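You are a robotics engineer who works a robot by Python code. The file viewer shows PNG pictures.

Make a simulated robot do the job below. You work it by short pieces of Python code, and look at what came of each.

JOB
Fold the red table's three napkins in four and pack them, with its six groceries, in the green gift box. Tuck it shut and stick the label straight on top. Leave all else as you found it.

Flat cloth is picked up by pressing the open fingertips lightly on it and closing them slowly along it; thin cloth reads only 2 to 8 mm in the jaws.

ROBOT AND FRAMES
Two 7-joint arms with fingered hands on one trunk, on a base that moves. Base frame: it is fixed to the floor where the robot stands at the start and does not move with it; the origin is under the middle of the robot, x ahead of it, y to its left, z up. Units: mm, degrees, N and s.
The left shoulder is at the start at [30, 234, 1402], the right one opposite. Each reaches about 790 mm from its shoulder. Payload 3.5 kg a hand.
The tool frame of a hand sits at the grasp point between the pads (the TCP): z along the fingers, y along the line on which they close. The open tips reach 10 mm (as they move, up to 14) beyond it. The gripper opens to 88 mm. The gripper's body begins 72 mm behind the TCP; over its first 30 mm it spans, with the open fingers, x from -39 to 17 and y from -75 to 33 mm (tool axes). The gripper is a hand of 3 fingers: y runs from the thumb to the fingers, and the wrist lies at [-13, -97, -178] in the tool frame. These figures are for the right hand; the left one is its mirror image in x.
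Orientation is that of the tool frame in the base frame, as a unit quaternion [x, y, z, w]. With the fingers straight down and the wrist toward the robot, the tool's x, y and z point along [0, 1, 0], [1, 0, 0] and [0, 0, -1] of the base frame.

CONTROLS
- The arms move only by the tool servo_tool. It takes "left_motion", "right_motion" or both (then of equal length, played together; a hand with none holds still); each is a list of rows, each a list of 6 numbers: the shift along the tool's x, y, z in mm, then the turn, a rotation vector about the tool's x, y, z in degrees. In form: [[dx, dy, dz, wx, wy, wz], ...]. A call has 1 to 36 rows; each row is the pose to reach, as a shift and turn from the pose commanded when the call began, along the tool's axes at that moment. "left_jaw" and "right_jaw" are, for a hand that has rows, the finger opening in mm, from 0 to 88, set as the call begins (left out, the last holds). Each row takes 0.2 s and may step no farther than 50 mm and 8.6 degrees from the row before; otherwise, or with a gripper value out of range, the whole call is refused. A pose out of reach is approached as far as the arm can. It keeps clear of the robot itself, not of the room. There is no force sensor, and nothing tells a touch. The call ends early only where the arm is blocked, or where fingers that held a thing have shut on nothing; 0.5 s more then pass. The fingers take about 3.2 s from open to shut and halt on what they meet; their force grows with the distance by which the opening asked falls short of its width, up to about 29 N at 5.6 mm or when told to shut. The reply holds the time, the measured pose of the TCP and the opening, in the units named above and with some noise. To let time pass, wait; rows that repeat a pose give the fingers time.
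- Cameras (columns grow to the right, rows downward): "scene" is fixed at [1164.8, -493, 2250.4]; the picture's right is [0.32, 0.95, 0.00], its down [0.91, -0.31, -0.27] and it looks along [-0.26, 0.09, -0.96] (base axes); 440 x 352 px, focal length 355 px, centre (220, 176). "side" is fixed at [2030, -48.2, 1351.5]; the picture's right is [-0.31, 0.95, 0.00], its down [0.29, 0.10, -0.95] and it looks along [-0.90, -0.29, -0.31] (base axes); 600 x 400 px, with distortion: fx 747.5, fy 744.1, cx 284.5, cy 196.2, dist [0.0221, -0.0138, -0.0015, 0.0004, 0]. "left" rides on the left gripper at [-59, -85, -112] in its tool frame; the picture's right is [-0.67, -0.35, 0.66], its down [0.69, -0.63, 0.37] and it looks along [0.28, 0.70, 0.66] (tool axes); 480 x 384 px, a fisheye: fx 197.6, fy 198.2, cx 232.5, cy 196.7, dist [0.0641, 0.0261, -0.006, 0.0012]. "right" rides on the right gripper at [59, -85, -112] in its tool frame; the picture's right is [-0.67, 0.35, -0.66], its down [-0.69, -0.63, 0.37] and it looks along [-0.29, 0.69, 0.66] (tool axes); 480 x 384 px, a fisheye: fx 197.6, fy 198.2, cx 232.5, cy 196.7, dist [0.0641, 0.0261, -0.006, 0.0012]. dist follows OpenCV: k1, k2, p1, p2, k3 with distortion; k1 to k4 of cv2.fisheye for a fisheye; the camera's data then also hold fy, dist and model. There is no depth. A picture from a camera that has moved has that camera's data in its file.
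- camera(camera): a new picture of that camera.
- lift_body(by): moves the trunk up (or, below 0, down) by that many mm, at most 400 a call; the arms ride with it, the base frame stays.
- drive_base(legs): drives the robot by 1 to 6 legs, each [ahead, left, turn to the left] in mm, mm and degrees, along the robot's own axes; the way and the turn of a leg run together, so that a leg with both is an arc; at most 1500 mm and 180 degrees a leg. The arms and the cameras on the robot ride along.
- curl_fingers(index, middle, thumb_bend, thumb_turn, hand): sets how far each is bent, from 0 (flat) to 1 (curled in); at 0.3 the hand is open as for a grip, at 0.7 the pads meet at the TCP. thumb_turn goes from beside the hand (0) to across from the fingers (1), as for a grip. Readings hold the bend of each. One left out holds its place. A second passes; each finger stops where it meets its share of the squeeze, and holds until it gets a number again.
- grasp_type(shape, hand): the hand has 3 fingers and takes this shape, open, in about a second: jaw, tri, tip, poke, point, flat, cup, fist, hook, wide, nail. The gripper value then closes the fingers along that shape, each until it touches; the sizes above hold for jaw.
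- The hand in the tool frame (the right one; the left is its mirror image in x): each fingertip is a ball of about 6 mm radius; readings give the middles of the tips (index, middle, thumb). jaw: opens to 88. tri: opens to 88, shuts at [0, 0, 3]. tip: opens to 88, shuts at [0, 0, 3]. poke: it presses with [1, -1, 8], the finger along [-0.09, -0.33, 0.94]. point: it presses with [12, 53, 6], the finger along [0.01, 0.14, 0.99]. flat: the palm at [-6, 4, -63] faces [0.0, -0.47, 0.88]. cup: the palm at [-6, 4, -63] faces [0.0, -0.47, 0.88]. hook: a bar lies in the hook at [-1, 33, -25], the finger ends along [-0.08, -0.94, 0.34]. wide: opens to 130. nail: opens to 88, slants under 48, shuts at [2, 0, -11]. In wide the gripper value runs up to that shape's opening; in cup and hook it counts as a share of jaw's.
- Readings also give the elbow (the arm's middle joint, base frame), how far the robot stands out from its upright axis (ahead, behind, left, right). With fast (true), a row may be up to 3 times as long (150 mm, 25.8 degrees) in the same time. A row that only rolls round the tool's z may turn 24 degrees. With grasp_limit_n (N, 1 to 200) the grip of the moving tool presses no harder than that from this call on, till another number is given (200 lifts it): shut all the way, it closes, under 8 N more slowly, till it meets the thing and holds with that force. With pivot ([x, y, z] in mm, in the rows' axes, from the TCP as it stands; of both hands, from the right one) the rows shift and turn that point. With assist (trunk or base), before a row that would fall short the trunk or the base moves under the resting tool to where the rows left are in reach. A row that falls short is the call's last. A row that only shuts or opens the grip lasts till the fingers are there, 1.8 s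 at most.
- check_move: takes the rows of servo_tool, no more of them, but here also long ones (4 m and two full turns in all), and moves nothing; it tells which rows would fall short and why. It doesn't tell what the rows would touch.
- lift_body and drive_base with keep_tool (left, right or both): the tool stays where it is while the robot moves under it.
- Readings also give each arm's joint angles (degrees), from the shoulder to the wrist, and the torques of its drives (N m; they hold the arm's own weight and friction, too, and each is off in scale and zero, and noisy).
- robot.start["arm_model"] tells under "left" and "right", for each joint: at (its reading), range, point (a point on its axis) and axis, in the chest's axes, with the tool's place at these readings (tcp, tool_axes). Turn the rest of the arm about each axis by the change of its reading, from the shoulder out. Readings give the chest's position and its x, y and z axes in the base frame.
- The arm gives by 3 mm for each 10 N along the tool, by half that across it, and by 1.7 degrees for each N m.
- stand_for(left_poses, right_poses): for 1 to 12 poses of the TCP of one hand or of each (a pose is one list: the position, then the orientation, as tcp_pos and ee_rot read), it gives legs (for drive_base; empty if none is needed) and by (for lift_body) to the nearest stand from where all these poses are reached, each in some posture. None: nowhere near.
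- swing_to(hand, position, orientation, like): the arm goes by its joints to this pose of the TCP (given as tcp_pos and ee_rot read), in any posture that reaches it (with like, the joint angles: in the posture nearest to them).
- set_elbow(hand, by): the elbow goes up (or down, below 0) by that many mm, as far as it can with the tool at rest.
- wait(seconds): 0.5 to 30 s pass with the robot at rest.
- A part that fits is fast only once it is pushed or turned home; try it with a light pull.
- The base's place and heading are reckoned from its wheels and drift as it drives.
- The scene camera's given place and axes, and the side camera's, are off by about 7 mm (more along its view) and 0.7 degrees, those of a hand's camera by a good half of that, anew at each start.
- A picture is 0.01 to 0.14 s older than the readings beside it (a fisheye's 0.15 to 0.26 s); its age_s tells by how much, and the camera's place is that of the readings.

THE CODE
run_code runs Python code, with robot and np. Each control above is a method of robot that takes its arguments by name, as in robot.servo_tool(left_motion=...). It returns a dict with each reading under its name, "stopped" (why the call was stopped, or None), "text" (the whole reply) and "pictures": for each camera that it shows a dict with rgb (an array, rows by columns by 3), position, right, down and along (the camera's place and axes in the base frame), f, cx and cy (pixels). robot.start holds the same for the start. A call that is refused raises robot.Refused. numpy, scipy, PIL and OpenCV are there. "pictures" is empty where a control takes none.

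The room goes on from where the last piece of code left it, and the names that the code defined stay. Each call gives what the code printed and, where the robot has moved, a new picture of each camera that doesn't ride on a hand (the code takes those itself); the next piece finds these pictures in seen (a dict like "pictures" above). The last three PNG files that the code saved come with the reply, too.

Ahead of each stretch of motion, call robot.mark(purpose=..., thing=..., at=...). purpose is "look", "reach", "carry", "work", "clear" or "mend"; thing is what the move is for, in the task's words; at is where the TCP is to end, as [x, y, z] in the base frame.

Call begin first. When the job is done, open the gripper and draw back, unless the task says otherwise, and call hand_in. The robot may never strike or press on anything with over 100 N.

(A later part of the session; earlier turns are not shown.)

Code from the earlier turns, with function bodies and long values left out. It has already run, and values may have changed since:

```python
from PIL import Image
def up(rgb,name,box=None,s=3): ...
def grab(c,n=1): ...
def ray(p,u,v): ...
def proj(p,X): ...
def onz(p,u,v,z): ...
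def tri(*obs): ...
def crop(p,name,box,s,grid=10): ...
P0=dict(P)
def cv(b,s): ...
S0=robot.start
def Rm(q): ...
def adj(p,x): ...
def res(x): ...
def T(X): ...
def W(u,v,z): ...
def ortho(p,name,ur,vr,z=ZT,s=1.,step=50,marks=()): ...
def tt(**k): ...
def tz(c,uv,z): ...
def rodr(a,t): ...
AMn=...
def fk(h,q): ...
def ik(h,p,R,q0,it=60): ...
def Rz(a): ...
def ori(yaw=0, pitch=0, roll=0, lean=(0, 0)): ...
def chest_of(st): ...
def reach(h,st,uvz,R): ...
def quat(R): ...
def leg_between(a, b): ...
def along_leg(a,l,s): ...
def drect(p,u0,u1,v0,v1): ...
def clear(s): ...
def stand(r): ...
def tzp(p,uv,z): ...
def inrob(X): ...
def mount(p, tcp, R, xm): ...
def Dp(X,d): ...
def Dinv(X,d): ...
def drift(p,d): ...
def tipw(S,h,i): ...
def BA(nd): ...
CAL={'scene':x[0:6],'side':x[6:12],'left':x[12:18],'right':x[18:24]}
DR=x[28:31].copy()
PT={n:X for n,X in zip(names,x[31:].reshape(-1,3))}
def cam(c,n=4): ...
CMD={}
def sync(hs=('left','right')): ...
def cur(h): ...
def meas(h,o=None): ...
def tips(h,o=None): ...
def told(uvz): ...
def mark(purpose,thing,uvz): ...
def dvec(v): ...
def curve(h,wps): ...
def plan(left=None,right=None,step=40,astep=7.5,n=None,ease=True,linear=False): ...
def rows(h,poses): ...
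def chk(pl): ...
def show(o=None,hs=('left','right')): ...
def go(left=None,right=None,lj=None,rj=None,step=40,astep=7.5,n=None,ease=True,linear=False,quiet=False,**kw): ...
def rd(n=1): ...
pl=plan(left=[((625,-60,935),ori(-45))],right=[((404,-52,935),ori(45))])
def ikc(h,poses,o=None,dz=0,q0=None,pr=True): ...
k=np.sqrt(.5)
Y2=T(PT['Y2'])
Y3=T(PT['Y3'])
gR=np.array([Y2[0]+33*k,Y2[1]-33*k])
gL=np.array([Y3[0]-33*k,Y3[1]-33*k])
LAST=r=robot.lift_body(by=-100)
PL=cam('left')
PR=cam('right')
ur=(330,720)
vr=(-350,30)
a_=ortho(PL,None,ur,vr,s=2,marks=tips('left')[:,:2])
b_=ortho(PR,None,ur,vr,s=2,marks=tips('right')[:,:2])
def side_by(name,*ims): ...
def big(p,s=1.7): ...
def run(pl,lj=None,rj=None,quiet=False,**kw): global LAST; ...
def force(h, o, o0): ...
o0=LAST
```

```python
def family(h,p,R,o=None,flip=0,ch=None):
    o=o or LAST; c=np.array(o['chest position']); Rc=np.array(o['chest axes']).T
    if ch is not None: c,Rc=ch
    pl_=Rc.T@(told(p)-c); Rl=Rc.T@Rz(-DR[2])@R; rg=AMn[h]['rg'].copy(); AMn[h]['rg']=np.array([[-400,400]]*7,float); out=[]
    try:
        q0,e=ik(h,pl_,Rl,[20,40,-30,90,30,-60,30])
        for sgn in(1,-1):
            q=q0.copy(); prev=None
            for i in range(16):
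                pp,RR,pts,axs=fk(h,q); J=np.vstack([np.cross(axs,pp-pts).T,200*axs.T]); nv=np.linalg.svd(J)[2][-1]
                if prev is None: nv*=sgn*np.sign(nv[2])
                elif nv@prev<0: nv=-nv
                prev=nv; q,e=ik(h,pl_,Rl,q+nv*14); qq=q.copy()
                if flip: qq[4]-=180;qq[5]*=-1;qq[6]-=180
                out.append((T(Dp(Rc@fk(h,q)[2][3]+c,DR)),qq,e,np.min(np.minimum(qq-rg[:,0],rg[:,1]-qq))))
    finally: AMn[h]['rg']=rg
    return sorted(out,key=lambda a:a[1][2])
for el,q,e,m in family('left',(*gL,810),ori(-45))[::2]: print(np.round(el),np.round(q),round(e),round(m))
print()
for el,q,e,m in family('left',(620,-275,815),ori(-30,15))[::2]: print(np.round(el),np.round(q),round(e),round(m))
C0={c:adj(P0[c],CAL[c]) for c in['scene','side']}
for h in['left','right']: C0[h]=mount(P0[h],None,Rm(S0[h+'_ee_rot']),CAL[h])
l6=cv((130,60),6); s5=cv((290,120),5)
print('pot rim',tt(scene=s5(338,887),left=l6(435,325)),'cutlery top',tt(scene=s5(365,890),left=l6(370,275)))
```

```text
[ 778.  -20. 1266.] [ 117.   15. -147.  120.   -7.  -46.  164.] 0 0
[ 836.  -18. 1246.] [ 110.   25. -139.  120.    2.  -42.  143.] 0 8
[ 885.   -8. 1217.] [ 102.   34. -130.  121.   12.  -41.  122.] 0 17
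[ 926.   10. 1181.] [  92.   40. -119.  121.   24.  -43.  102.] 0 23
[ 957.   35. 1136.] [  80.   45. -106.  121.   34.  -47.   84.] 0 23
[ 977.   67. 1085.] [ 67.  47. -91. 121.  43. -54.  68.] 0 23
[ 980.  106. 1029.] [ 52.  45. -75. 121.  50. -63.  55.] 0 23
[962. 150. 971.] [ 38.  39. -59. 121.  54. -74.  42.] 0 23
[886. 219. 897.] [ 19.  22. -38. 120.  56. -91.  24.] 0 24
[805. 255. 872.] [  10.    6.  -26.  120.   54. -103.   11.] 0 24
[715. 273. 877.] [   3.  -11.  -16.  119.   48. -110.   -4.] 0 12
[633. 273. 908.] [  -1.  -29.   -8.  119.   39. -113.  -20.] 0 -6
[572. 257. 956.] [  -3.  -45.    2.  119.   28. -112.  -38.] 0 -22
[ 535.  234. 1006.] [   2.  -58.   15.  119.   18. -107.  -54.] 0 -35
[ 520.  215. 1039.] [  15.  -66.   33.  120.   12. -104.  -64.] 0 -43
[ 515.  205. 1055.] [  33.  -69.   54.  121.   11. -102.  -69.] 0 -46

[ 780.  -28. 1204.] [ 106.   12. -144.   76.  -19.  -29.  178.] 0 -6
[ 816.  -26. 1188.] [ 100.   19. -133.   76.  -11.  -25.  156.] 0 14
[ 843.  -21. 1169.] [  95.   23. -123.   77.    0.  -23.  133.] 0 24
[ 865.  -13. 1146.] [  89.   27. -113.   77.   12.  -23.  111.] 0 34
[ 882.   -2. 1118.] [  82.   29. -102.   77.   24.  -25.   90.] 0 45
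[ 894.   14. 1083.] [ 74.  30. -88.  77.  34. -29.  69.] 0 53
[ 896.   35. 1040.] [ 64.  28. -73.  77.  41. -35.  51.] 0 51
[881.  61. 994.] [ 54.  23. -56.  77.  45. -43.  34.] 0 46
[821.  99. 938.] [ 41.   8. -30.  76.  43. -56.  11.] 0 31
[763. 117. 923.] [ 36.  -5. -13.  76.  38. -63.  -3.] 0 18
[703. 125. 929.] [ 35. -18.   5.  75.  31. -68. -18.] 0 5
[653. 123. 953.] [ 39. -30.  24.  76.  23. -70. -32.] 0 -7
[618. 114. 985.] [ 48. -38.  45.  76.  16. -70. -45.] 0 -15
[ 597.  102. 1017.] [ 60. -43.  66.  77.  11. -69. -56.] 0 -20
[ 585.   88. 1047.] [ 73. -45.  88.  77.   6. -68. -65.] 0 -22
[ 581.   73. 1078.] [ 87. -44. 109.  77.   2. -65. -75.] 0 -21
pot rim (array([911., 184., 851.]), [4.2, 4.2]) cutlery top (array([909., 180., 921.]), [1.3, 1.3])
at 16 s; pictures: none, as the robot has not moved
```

```python
def family(h,p,R,o=None,seed=None,ch=None):
    o=o or LAST; c=np.array(o['chest position']); Rc=np.array(o['chest axes']).T
    if ch is not None: c,Rc=ch
    pl_=Rc.T@(told(p)-c); Rl=Rc.T@Rz(-DR[2])@R; rg=AMn[h]['rg'].copy(); AMn[h]['rg']=np.array([[-400,400]]*7,float); out=[]
    try:
        q0,e=ik(h,pl_,Rl,[20,40,-30,90,30,-60,30] if seed is None else seed)
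        for sgn in(1,-1):
            q=q0.copy(); prev=None
            for i in range(12):
                pp,RR,pts,axs=fk(h,q); J=np.vstack([np.cross(axs,pp-pts).T,200*axs.T]); nv=np.linalg.svd(J)[2][-1]
                if prev is None: nv*=sgn*np.sign(nv[2])
                elif nv@prev<0: nv=-nv
                prev=nv; q,e=ik(h,pl_,Rl,q+nv*14); qq=q.copy()
                out.append((T(Dp(Rc@fk(h,q)[2][3]+c,DR)),qq,e,np.min(np.minimum(qq-rg[:,0],rg[:,1]-qq))))
    finally: AMn[h]['rg']=rg
    return sorted(out,key=lambda a:a[1][2])
for p,R in [((*gL,810),ori(-45)),((*gL,810),ori(-30)),((620,-160,920),ori(-30,10)),((620,-275,815),ori(-30,10))]:
    for el,q,e,m in family('left',p,R,seed=LAST['left_joint angles'])[::3]: print(np.round(el),np.round(q),round(e),round(m))
    print()
print(np.round(fk('left',[0]*7)[3],2),np.round(fk('right',[0]*7)[3],2))
```

```text
[ 789.  -20. 1263.] [ 115.   17. -146.  120. -209.   45.  -43.] 0 -45
[ 872.  -12. 1226.] [ 104.   31. -132.  121. -192.   41.  -74.] 0 -28
[ 933.   14. 1173.] [  90.   41. -116.  121. -177.   44. -105.] 0 -13
[ 971.   55. 1104.] [  72.   46.  -97.  121. -167.   52. -134.] 0 -3
[ 974.  127. 1001.] [  45.   43.  -67.  121. -165.   68. -169.] 0 -1
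[930. 187. 929.] [  27.   31.  -48.  121. -172.   83. -194.] 0 -22
[849. 238. 882.] [  14.   14.  -32.  120. -184.   97. -221.] 0 -49
[744. 270. 872.] [   5.   -6.  -20.  119. -199.  108. -248.] 0 -76

[ 735.  -16. 1269.] [ 120.    8. -148.  122. -200.   55.  -33.] 0 -36
[ 837.  -20. 1233.] [ 107.   25. -135.  123. -190.   55.  -64.] 0 -26
[ 917.    5. 1169.] [  90.   38. -117.  123. -182.   60.  -94.] 0 -18
[ 962.   52. 1090.] [  70.   44.  -96.  124. -179.   68. -122.] 0 -15
[961. 135. 981.] [  42.   39.  -66.  123. -182.   81. -157.] 0 -18
[908. 203. 911.] [  23.   27.  -47.  123. -189.   91. -184.] 0 -25
[813. 261. 872.] [   9.    8.  -32.  122. -200.   99. -212.] 0 -40
[692. 294. 882.] [  -2.  -15.  -20.  121. -212.  102. -241.] 0 -69

[ 799.    8. 1338.] [ 128.   25. -140.  115. -194.   38.  -37.] 0 -30
[ 869.    5. 1298.] [ 116.   36. -126.  116. -177.   39.  -69.] 0 -13
[ 925.   13. 1235.] [ 101.   44. -108.  116. -166.   47. -100.] 0 -2
[ 957.   32. 1153.] [  81.   46.  -86.  116. -162.   58. -127.] 0 2
[ 946.   73. 1031.] [  56.   37.  -56.  116. -168.   77. -160.] 0 -4
[891. 110. 952.] [  41.   23.  -38.  115. -179.   91. -186.] 0 -15
[802. 146. 906.] [  31.    4.  -23.  114. -194.  103. -212.] 0 -40
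[693. 173. 907.] [  24.  -18.  -10.  114. -211.  110. -239.] 0 -67

[ 803.  -28. 1197.] [ 103.   17. -135.   74. -194.   17.  -38.] 0 -30
[ 833.  -23. 1176.] [  97.   22. -123.   74. -172.   18.  -71.] 0 -8
[ 862.  -14. 1144.] [  89.   26. -109.   74. -155.   22. -105.] 0 9
[ 885.    7. 1092.] [  76.   28.  -89.   75. -148.   32. -137.] 0 16
[ 874.   50. 1004.] [  57.   22.  -57.   74. -155.   49. -172.] 0 0
[825.  83. 952.] [  45.    9.  -33.   74. -167.   61. -197.] 0 -25
[750. 107. 931.] [  39.   -7.   -9.   73. -183.   70. -220.] 0 -48
[672. 114. 949.] [  40.  -25.   17.   73. -198.   74. -243.] 0 -71

[[ 0.   -0.96 -0.29]
 [ 1.    0.    0.  ]
 [-0.    0.    1.  ]
 [ 0.   -1.    0.  ]
 [-0.    0.    1.  ]
 [-0.   -0.87  0.5 ]
 [-0.    0.    1.  ]] [[-0.   -0.95  0.3 ]
 [-1.    0.   -0.  ]
 [ 0.   -0.   -1.  ]
 [-0.   -1.    0.  ]
 [ 0.   -0.   -1.  ]
 [ 0.   -0.87 -0.5 ]
 [ 0.   -0.   -1.  ]]
at 16 s; pictures: none, as the robot has not moved
```

```python
def fkw(h,q,o=None):
    o=o or LAST; c=np.array(o['chest position']); Rc=np.array(o['chest axes']).T; p,R,pts,ax=fk(h,q)
    return T(Dp(Rc@p+c,DR)),Rz(DR[2])@Rc@R,T(Dp((Rc@pts.T).T+c,DR))
qa=ikc('left',[((640,-45,880),ori(-55))],q0=[72,46,-97,121,-160,52,-134])[0][0]
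qb=ikc('left',[((*gL,870),ori(-45))],q0=[67,47,-91,121,43,-54,68])[0][0]
for t in np.linspace(0,1,9):
    p,R,pts=fkw('left',qa+(qb-qa)*t); print(np.round(p),np.round(p+dvec(R@[-59,-85,-112])),np.round(pts[3]))
chk(plan(left=[((640,-45,880),ori(-55))]));
```

```text
left maxerr [0.] q [  84.   53.  -97.  128. -149.   45. -144.] elbow [ 985.   52. 1173.]
left maxerr [0.] q [ 75.  51. -89. 129.  52. -58.  70.] elbow [ 984.   59. 1129.]
[640. -45. 880.] [676.  52. 992.] [ 985.   52. 1173.]
[590.  11. 905.] [ 639.   48. 1045.] [ 984.   53. 1168.]
[547.  26. 957.] [ 629.    3. 1083.] [ 984.   53. 1162.]
[ 524.   -2. 1005.] [ 646.  -53. 1081.] [ 984.   54. 1157.]
[ 527.  -53. 1022.] [ 676.  -82. 1040.] [ 984.   55. 1151.]
[ 550.  -98. 1003.] [698. -66. 987.] [ 984.   55. 1146.]
[ 582. -115.  958.] [700. -18. 957.] [ 984.   56. 1140.]
[612. -97. 908.] [681.  29. 959.] [ 984.   57. 1135.]
[635. -51. 870.] [654.  51. 982.] [ 984.   59. 1129.]
CHECK {'left': 3} every row is in reach
left fingertips at the last pose, as now bent (base frame): [[1022.0, -163.0, 877.0], [1026.0, -177.0, 877.0], [1071.0, -156.0, 878.0]]
at 16 s; pictures: scene, side
```

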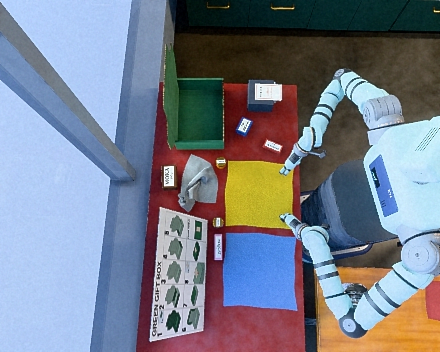

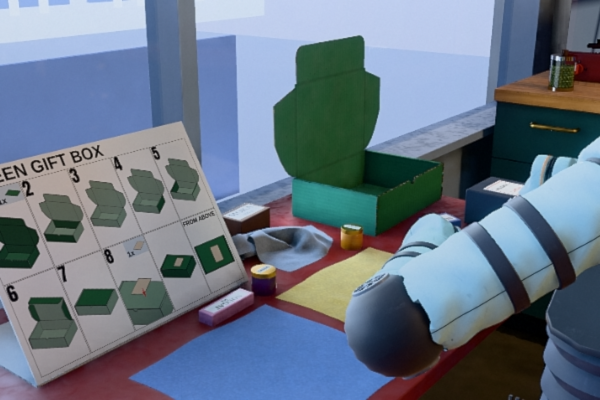

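```python
def swing(h,uvz,R,like):
    global LAST
    LAST=r=robot.swing_to(hand=h,position=[float(a) for a in told(uvz)],orientation=quat(Rz(-DR[2])@R),like=[float(a) for a in like])
    print(r['stopped'],{k:v for k,v in r.items() if k not in S0}); sync([h]); show(hs=[h])
mark('mend','left wrist at its joint limit, yellow napkin',(*gL,865))
go(left=[((638,-50,868),ori(-52))],n=3)
swing('left',(*gL,862),ori(-45),[75,51,-89,127,50,-56,70])
mark('reach','yellow napkin',(*gL,810))
go(left=[((*gL,814),ori(-45))],n=3); oL=LAST
go(left=[((*gL,809),ori(-45))],n=2)
print(force('left',LAST,oL),LAST['left_fingertips'],LAST['right_fingertips'])
def zoom(p,uvz,half=60,s=6):
    c=proj(p,W(*uvz)); b=(int(c[0]-half),int(c[1]-half),int(c[0]+half),int(c[1]+half))
    return Image.fromarray(p['rgb']).crop(b).resize((int(2*half*s),int(2*half*s)),Image.LANCZOS)
def both(name='a.png',s=1.7,n=3):
    global PL,PR
    PL=cam('left',n);PR=cam('right',n); side_by(name,big(PL,s),big(PR,s))
def force(h,o,o0):
    Rc=np.array(o['chest axes']).T; pp,RR,pts,axs=fk(h,o[h+'_joint angles']); J=np.cross(axs,(pp-pts)/1000.)
    dt=np.array(o[h+'_joint torques'])-np.array(o0[h+'_joint torques']); w=np.array([1,1,1,1,3,3,3.])
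    F=np.linalg.lstsq(J*w[:,None],-dt*w,rcond=None)[0]; return np.round(dvec(Rc@F),1)
PL=cam('left');PR=cam('right'); side_by('a.png',zoom(PL,cur('left')[0]),zoom(PR,cur('right')[0]))
```

```text
t 17.1 rows 3 trunk [-251.0, 203.0]
left tcp [638.8 -49.8 867.8] err [ 0.8  0.2 -0.2] rot err 0.2 w 36.5 tipz [858.2 858.8 860.2] elbow [ 994.   76. 1109.] q [  68.   52.  -82.  128. -151.   56. -156.]
None {}
left tcp [635.5 -50.6 862. ] err [0. 0. 0.] rot err 0.0 w 36.5 tipz [852.5 853.1 854.3] elbow [ 985.   63. 1121.] q [ 72.  51. -88. 128.  51. -58.  70.]
t 21.9 rows 3 trunk [-251.0, 203.0]
left tcp [635.7 -51.  813.6] err [ 0.4  0.  -0.4] rot err 0.4 w 36.5 tipz [803.9 804.6 806.1] elbow [ 978.   70. 1085.] q [ 66.  47. -90. 123.  44. -56.  68.]
t 22.8 rows 2 trunk [-251.0, 203.0]
left tcp [635.2 -51.2 809.7] err [-0.2 -0.2  0.7] rot err 0.3 w 36.9 tipz [800.  800.4 802.2] elbow [ 977.   71. 1082.] q [ 66.  47. -90. 122.  43. -55.  67.]
[2.2 1.8 5.1] [[-5.0, 24.0, 3.6], [8.8, 23.0, 3.3], [-0.1, -25.6, 1.6]] [[4.5, 24.2, 2.4], [-9.4, 25.4, 2.1], [-0.8, -24.9, 1.6]]
at 23 s; pictures: scene, side, a.png
```

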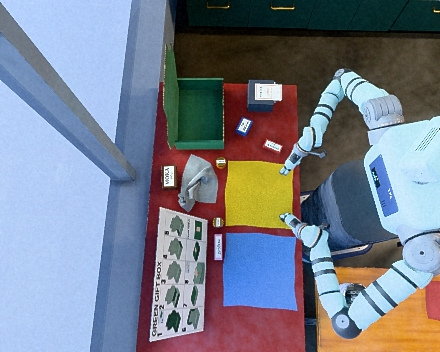

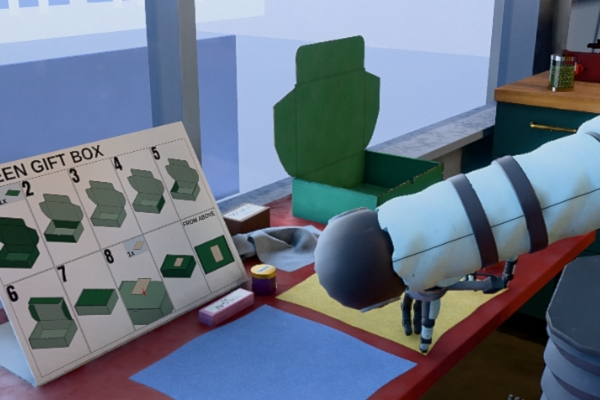

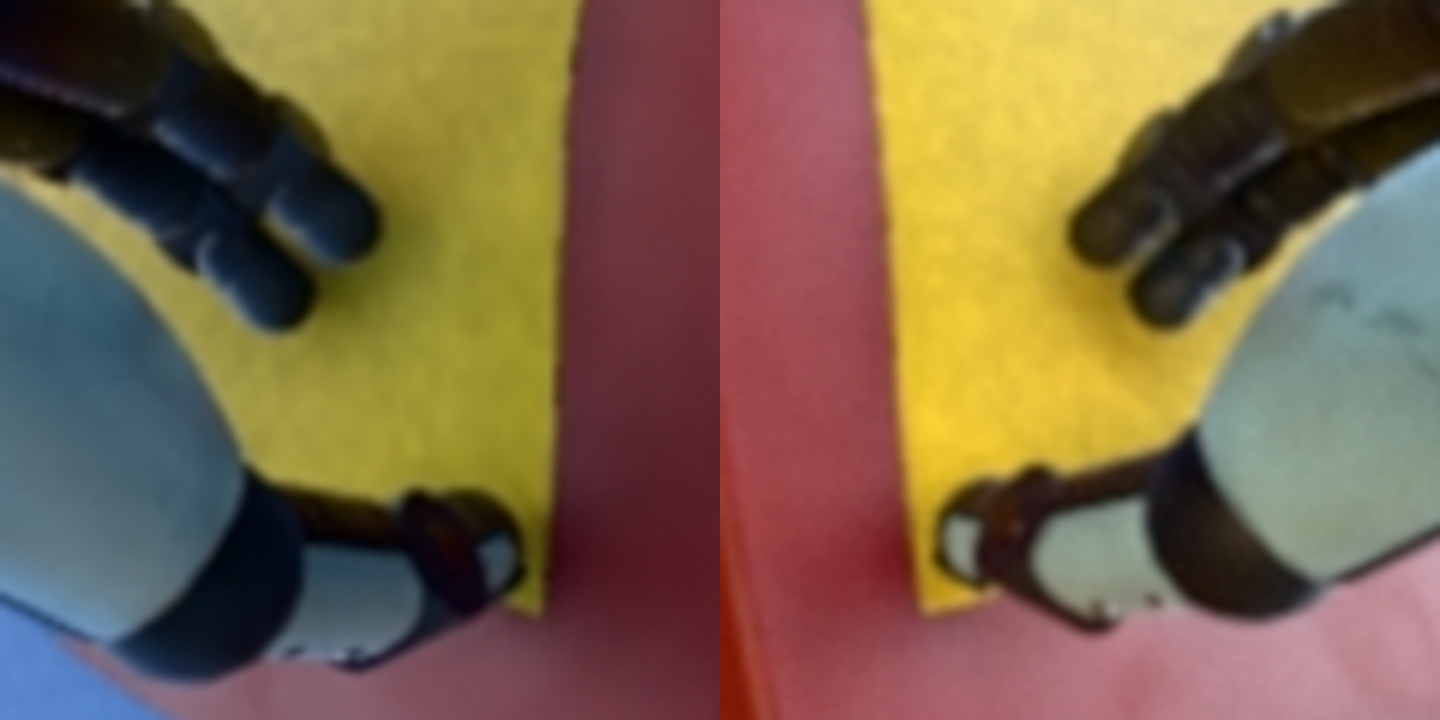

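```python
def along(h,dx=0,dy=0,dz=0):
    p,R=cur(h); return p+dvec(R@np.array([dx,dy,dz],float))
mark('work','pinch the yellow napkin',along('right',dy=16))
pL=along('left',dy=16);pR=along('right',dy=16);pL[2]=809;pR[2]=809.3
go(left=[(pL,ori(-45,1))],right=[(pR,ori(45))],lj=0,rj=0,n=8)
print(LAST['left_fingertips'],LAST['right_fingertips'])
PL=cam('left');PR=cam('right'); side_by('a.png',zoom(PL,cur('left')[0]),zoom(PR,cur('right')[0])); side_by('b.png',big(PL),big(PR))
```

```text
t 24.9 rows 8 trunk [-251.0, 203.0]
left tcp [624.7 -61.8 810.8] err [0.7 0.6 1.8] rot err 0.3 w 0.0 tipz [799.7 801.  801.2] elbow [ 969.   64. 1080.] q [ 66.  45. -89. 120.  44. -54.  67.]
right tcp [413.5 -58.8 811.3] err [-0.3  0.9  2. ] rot err 0.5 w 0.0 tipz [801.9 801.4 801.9] elbow [ 84. 139. 978.] q [  3.  53. -31. 136.  49. -73.  42.]
[[-5.1, 3.2, 5.1], [9.0, -1.1, 3.8], [-0.1, -4.8, 3.5]] [[5.6, 1.5, 3.4], [-9.4, 0.0, 3.9], [0.0, -9.9, 3.4]]
at 26 s; pictures: scene, side, a.png, b.png
```

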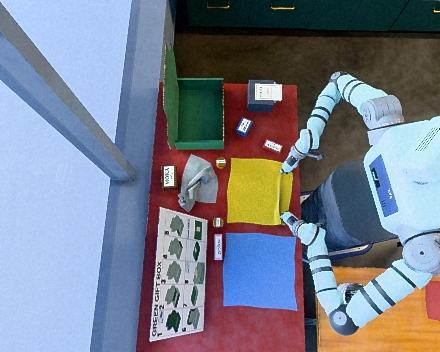

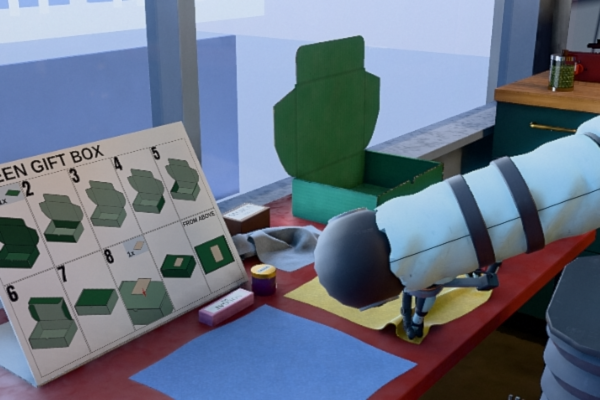

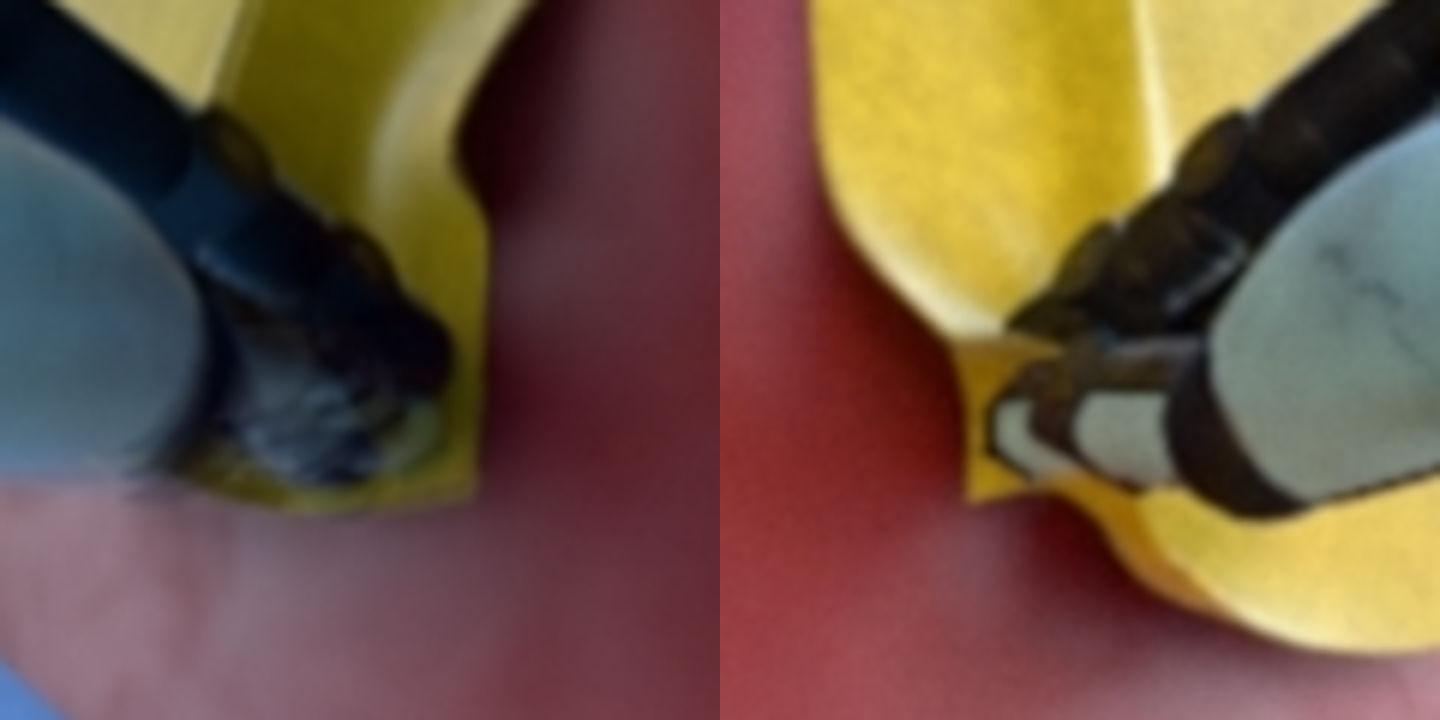

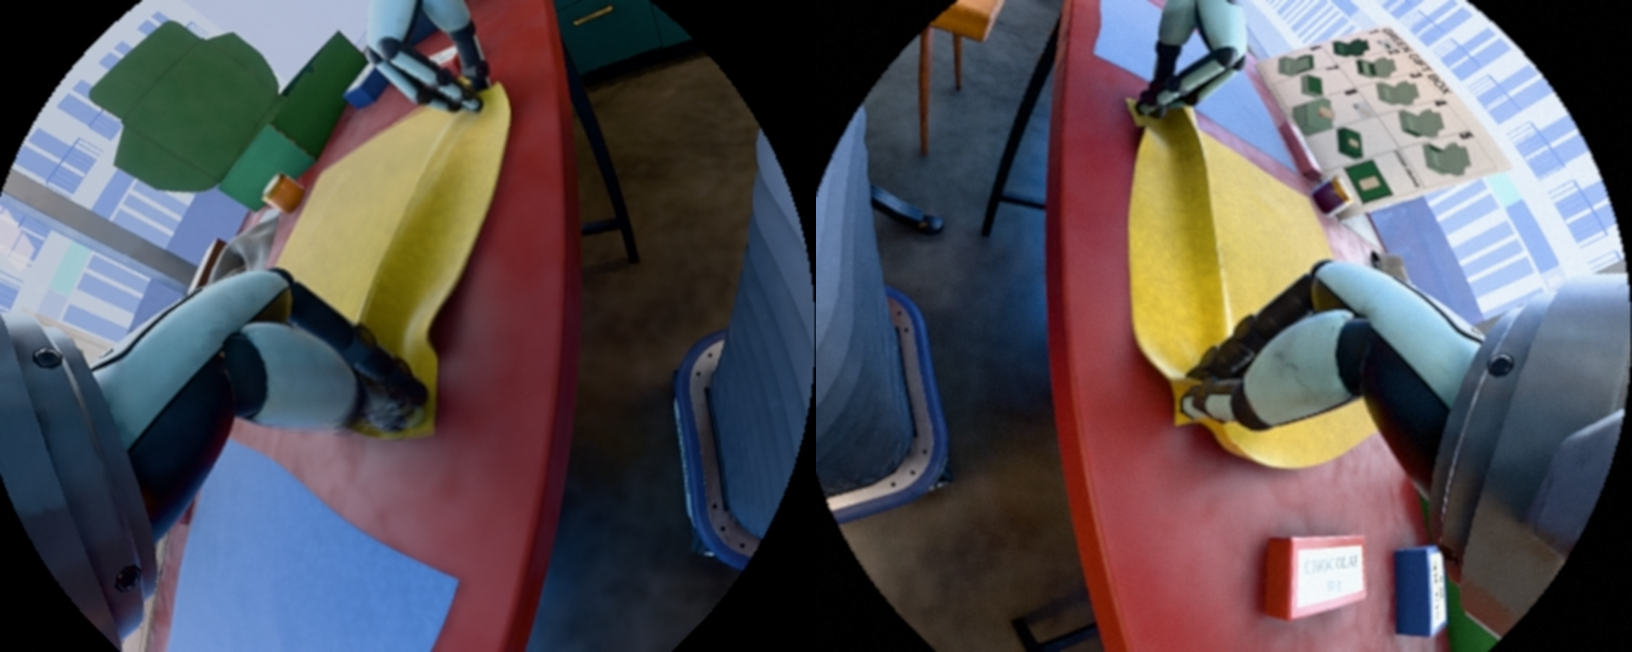

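```python
mark('work','fold the yellow napkin',(405,-270,818))
go(left=[((623,-72,850),ori(-43,2))],right=[((412,-70,850),ori(43,2))],n=5)
print(LAST['left_fingertips'],LAST['right_fingertips'])
PL=cam('left',1);PR=cam('right',1); side_by('a.png',zoom(PL,cur('left')[0]),zoom(PR,cur('right')[0])); side_by('b.png',big(PL),big(PR))
```

```text
t 28.0 rows 5 trunk [-251.0, 203.0]
left tcp [623.  -72.4 850. ] err [-0.  -0.4  0. ] rot err 0.6 w 0.0 tipz [841.6 844.7 843. ] elbow [ 971.   55. 1106.] q [ 71.  47. -88. 123.  49. -58.  71.]
right tcp [411.1 -69.4 848.5] err [-0.9  0.6 -1.5] rot err 0.6 w 0.0 tipz [839.1 838.5 839.6] elbow [ 76. 127. 991.] q [  4.  56. -26. 141.  53. -77.  48.]
[[-7.1, 2.3, 2.4], [9.2, -3.3, -0.8], [1.1, 6.2, 1.2]] [[5.3, 0.7, 3.4], [-8.5, -0.9, 3.9], [1.4, -7.4, 2.7]]
at 28 s; pictures: scene, side, a.png, b.png
```

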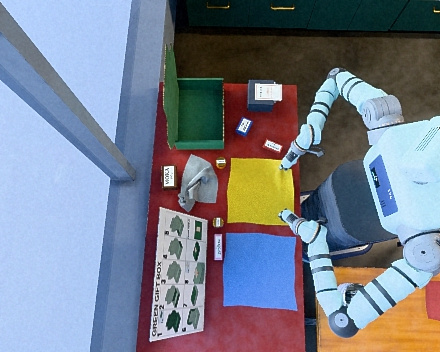

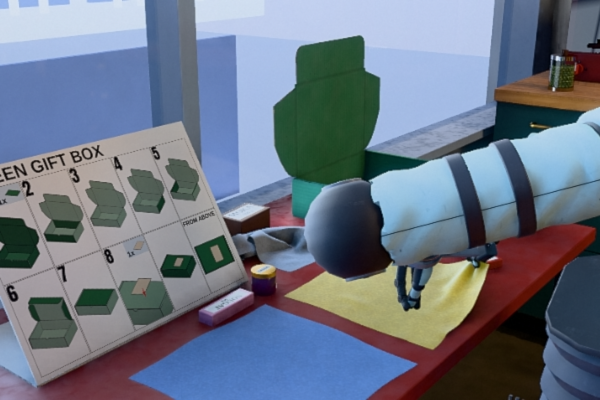

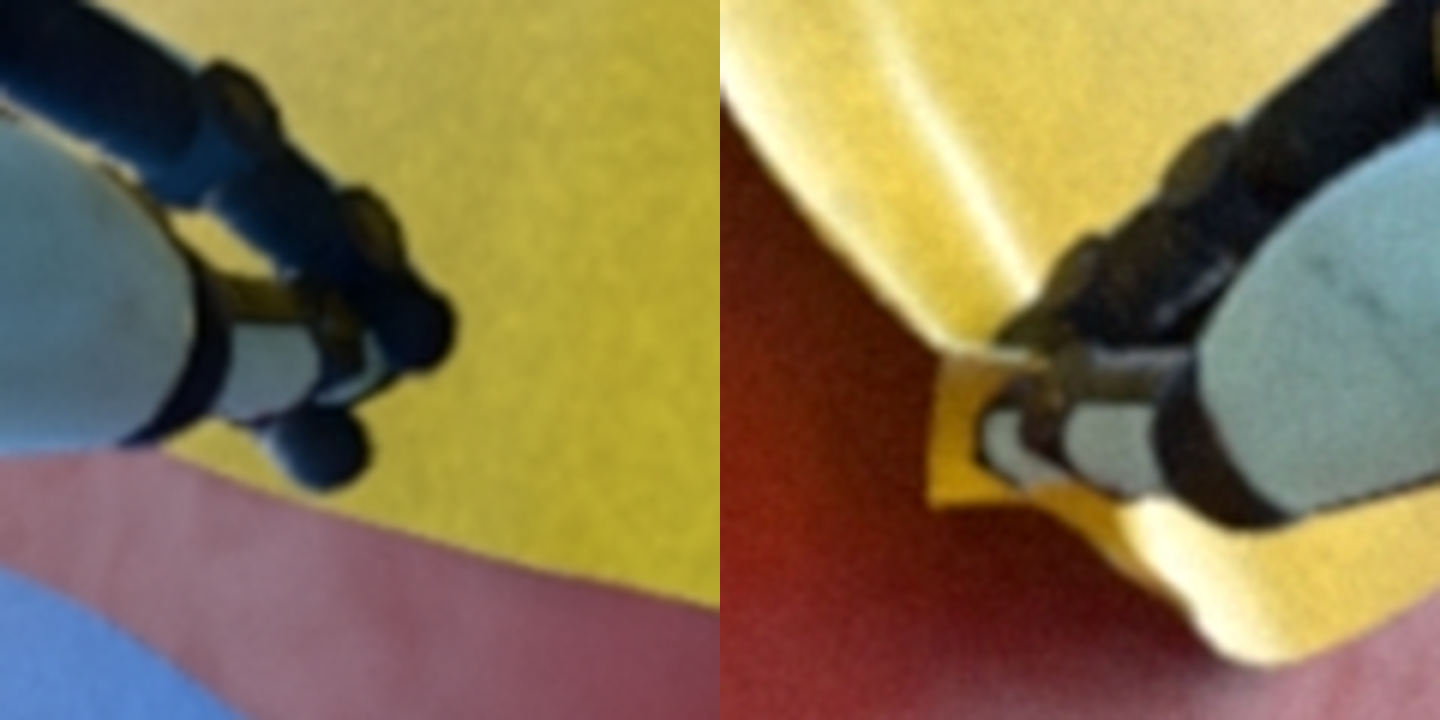

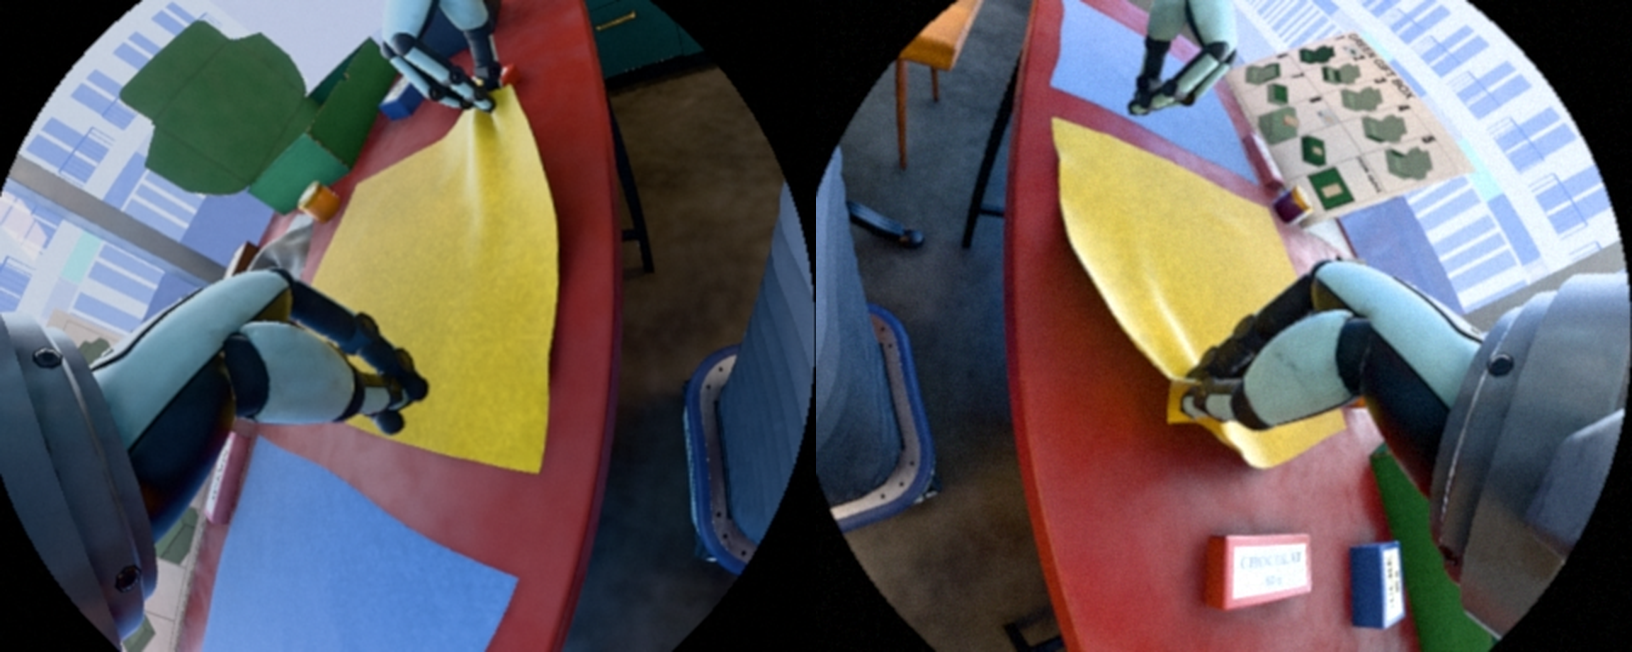

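```python
PL=cam('left',3); PS=cam('scene',4)
side_by('a.png',ortho(PL,None,(330,720),(-350,30),s=2),ortho(PS,None,(330,720),(-350,30),s=2))
c=T(onz(PL,541/1.7-.5,473/1.7-.5,803)); print(c)
```

```text
[639.99243626 -22.87434922 803.        ]
at 28 s; pictures: a.png
```

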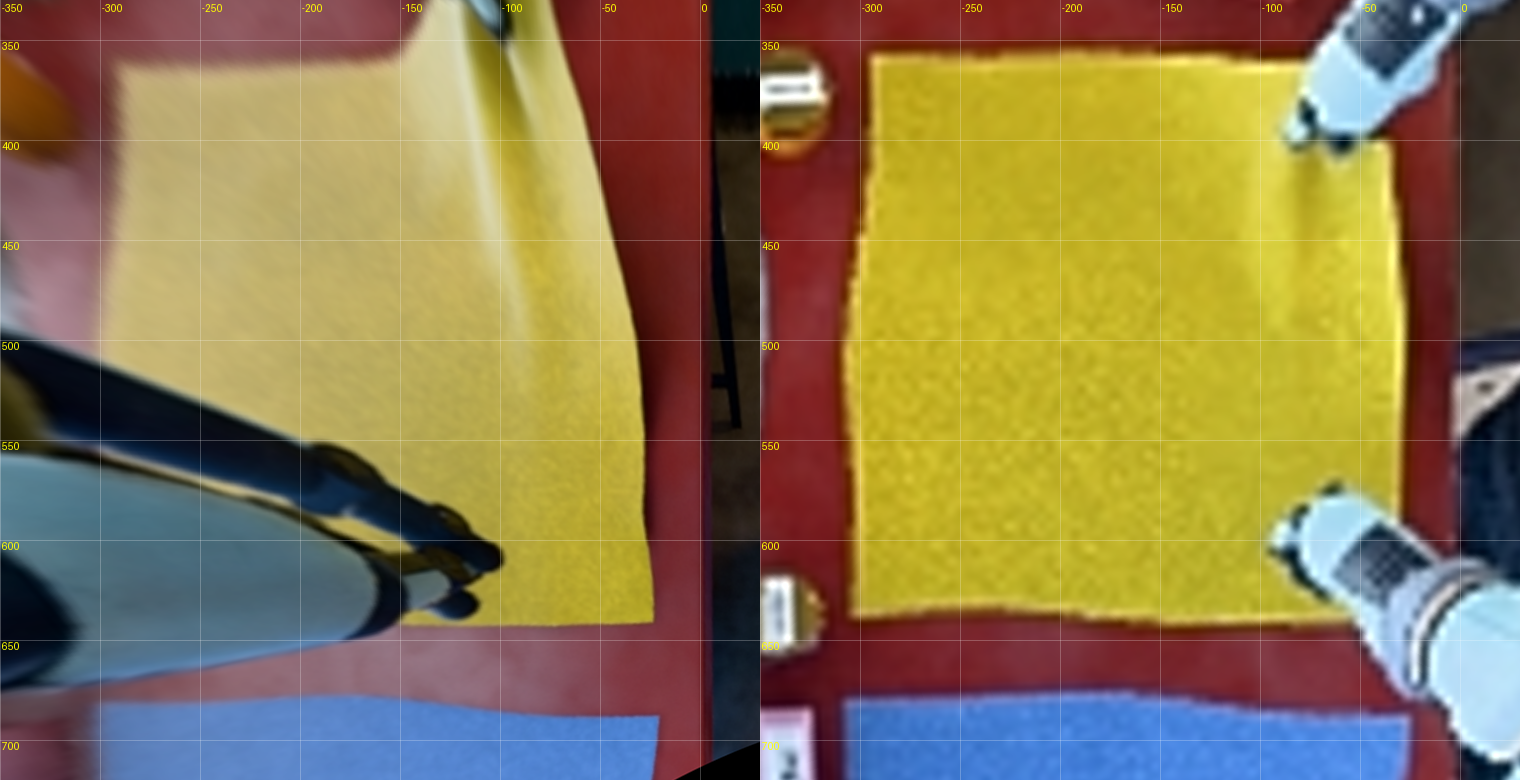

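```python
gL=np.array([640-38*k,-23.5-38*k])
mark('mend','yellow napkin, regrip the left corner',(*gL,810))
go(left=[((*gL,822),ori(-45,2))],lj=42,n=8); print(LAST['left_fingertips']); oL=LAST
go(left=[((*gL,809.5),ori(-45,2))],n=3); print(LAST['left_fingertips'],force('left',LAST,oL))
pL=along('left',dy=20);pL[2]=809.5
go(left=[(pL,ori(-45,2))],lj=0,n=9,grasp_limit_n=7); print(LAST['left_fingertips'],force('left',LAST,oL))
PL=cam('left',1);PR=cam('right',1); side_by('a.png',zoom(PL,cur('left')[0]),zoom(PR,cur('left')[0],30,12)); side_by('b.png',big(PL),big(PR))
```

```text
t 30.4 rows 8 trunk [-251.0, 203.0]
left tcp [613.  -50.3 822.1] err [-0.1  0.1  0.1] rot err 0.4 w 41.8 tipz [813.5 813.9 812.7] elbow [ 967.   64. 1078.] q [ 66.  45. -89. 123.  42. -58.  71.]
[[-5.3, 27.6, 3.5], [9.4, 27.2, 3.0], [-0.5, -28.3, 2.5]]
t 31.1 rows 3 trunk [-251.0, 203.0]
left tcp [613.4 -50.1 810.6] err [0.2 0.3 1.1] rot err 0.4 w 41.4 tipz [802.  802.4 801. ] elbow [ 966.   67. 1070.] q [ 64.  44. -89. 122.  41. -57.  70.]
[[-5.3, 27.6, 3.5], [9.4, 27.2, 3.0], [-0.6, -27.1, 2.8]] [2.1 1.2 6.6]
t 33.4 rows 9 trunk [-251.0, 203.0]
left tcp [598.7 -64.5 810.8] err [-0.3 -0.   1.3] rot err 0.4 w 0.0 tipz [802.2 801.1 801.2] elbow [ 951.   55. 1069.] q [ 66.  41. -88. 118.  43. -57.  69.]
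[[-4.6, 0.2, 2.6], [9.0, 0.4, 3.7], [0.9, -5.3, 3.4]] [2.4 1.4 4.4]
at 34 s; pictures: scene, side, a.png, b.png
```

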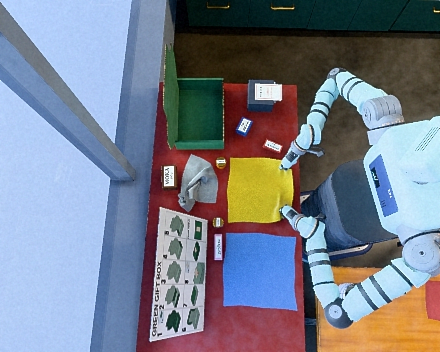

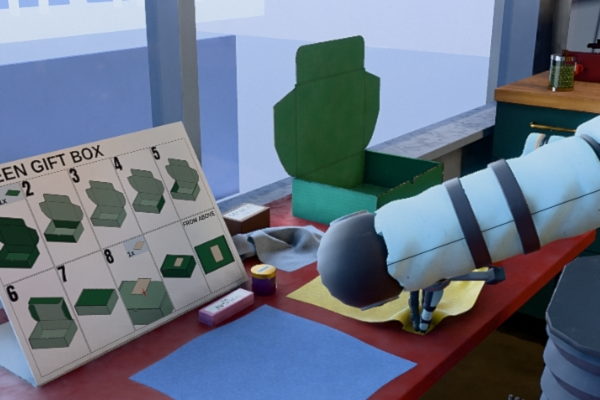

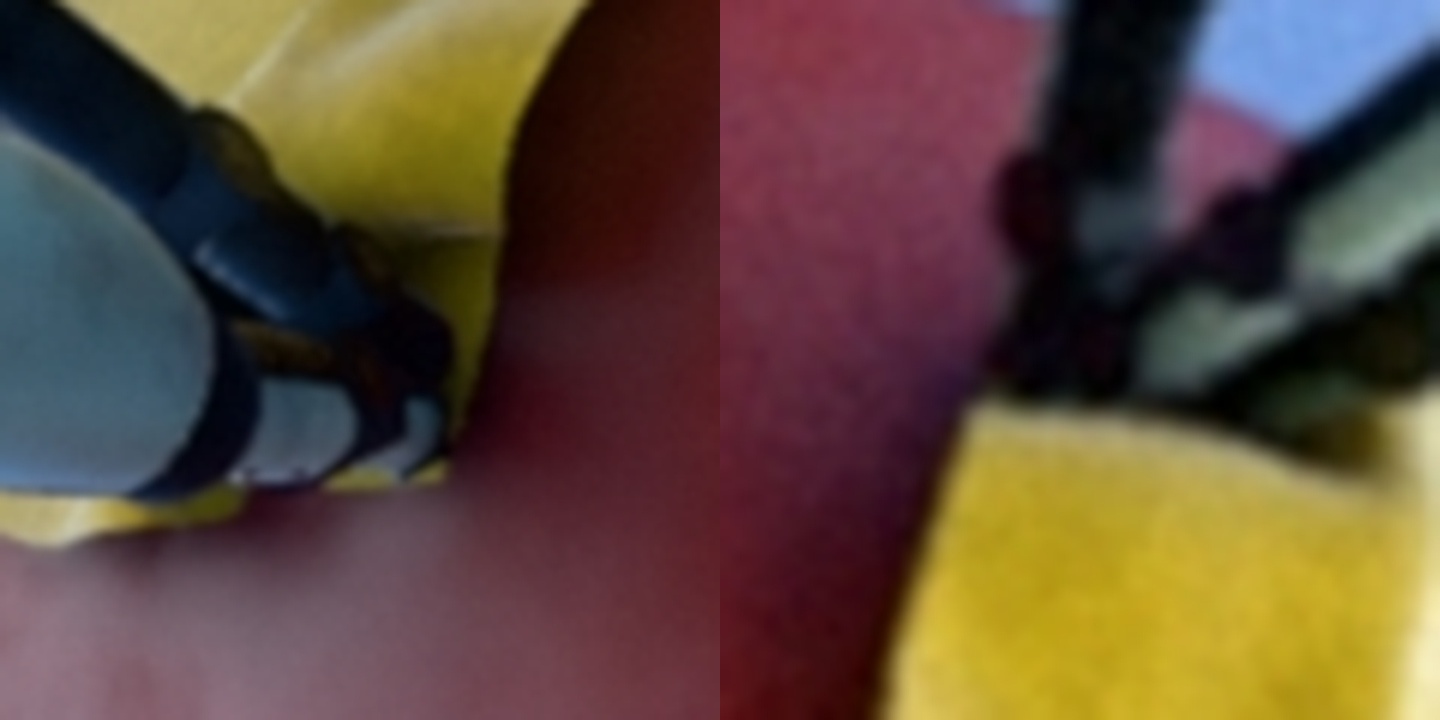

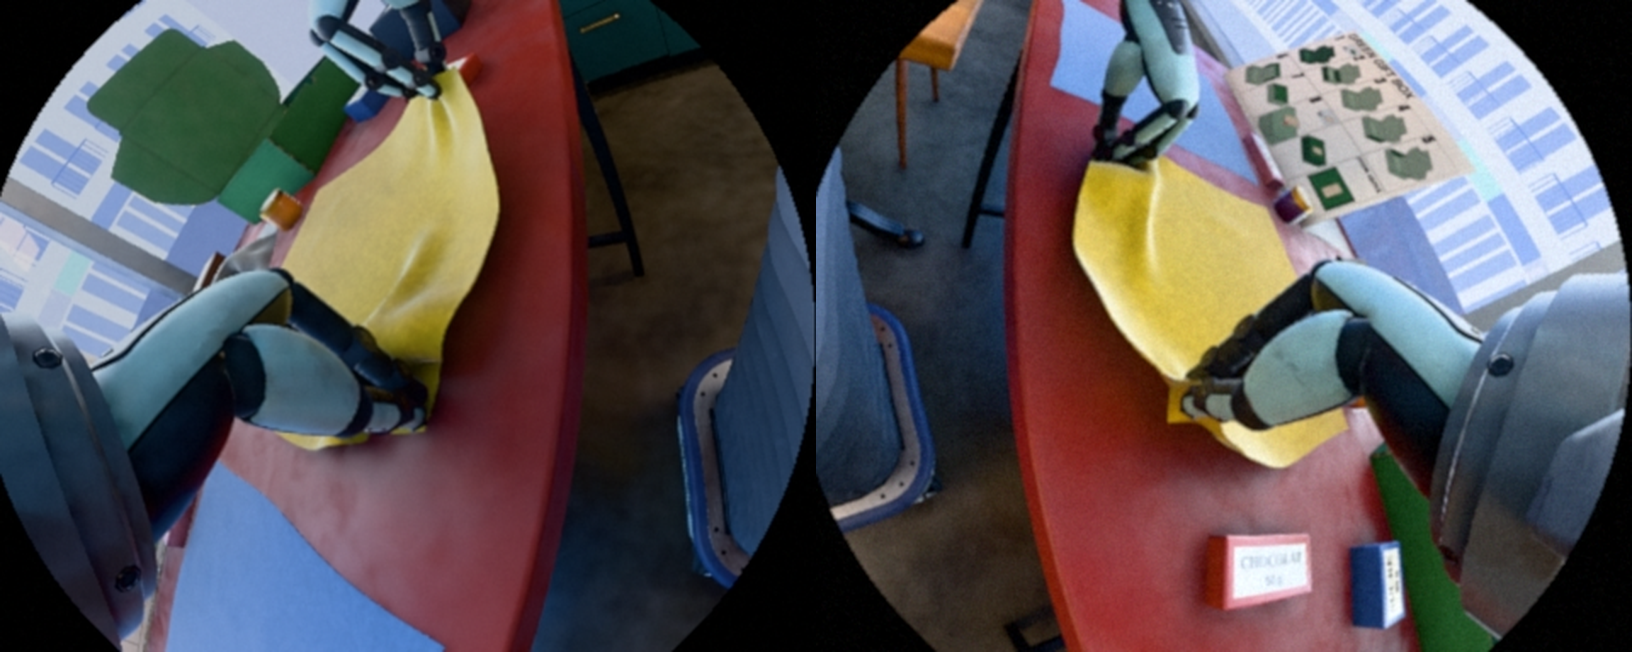

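```python
mark('work','fold the yellow napkin',(600,-270,818))
go(left=[((603,-70,850),ori(-43,2))],n=5); print(LAST['left_fingertips'])
PL=cam('left',1);PR=cam('right',1); side_by('a.png',zoom(PL,cur('left')[0]),zoom(PR,cur('left')[0],30,12)); side_by('b.png',big(PL),big(PR))
```

```text
t 35.1 rows 5 trunk [-251.0, 203.0]
left tcp [603.  -70.7 849.7] err [-0.  -0.7 -0.3] rot err 0.3 w 0.0 tipz [839.6 840.6 840.9] elbow [ 957.   46. 1098.] q [ 71.  43. -87. 122.  48. -61.  73.]
[[-5.4, 3.1, 4.2], [8.8, 0.4, 3.1], [1.2, -3.7, 2.7]]
at 36 s; pictures: scene, side, a.png, b.png
```

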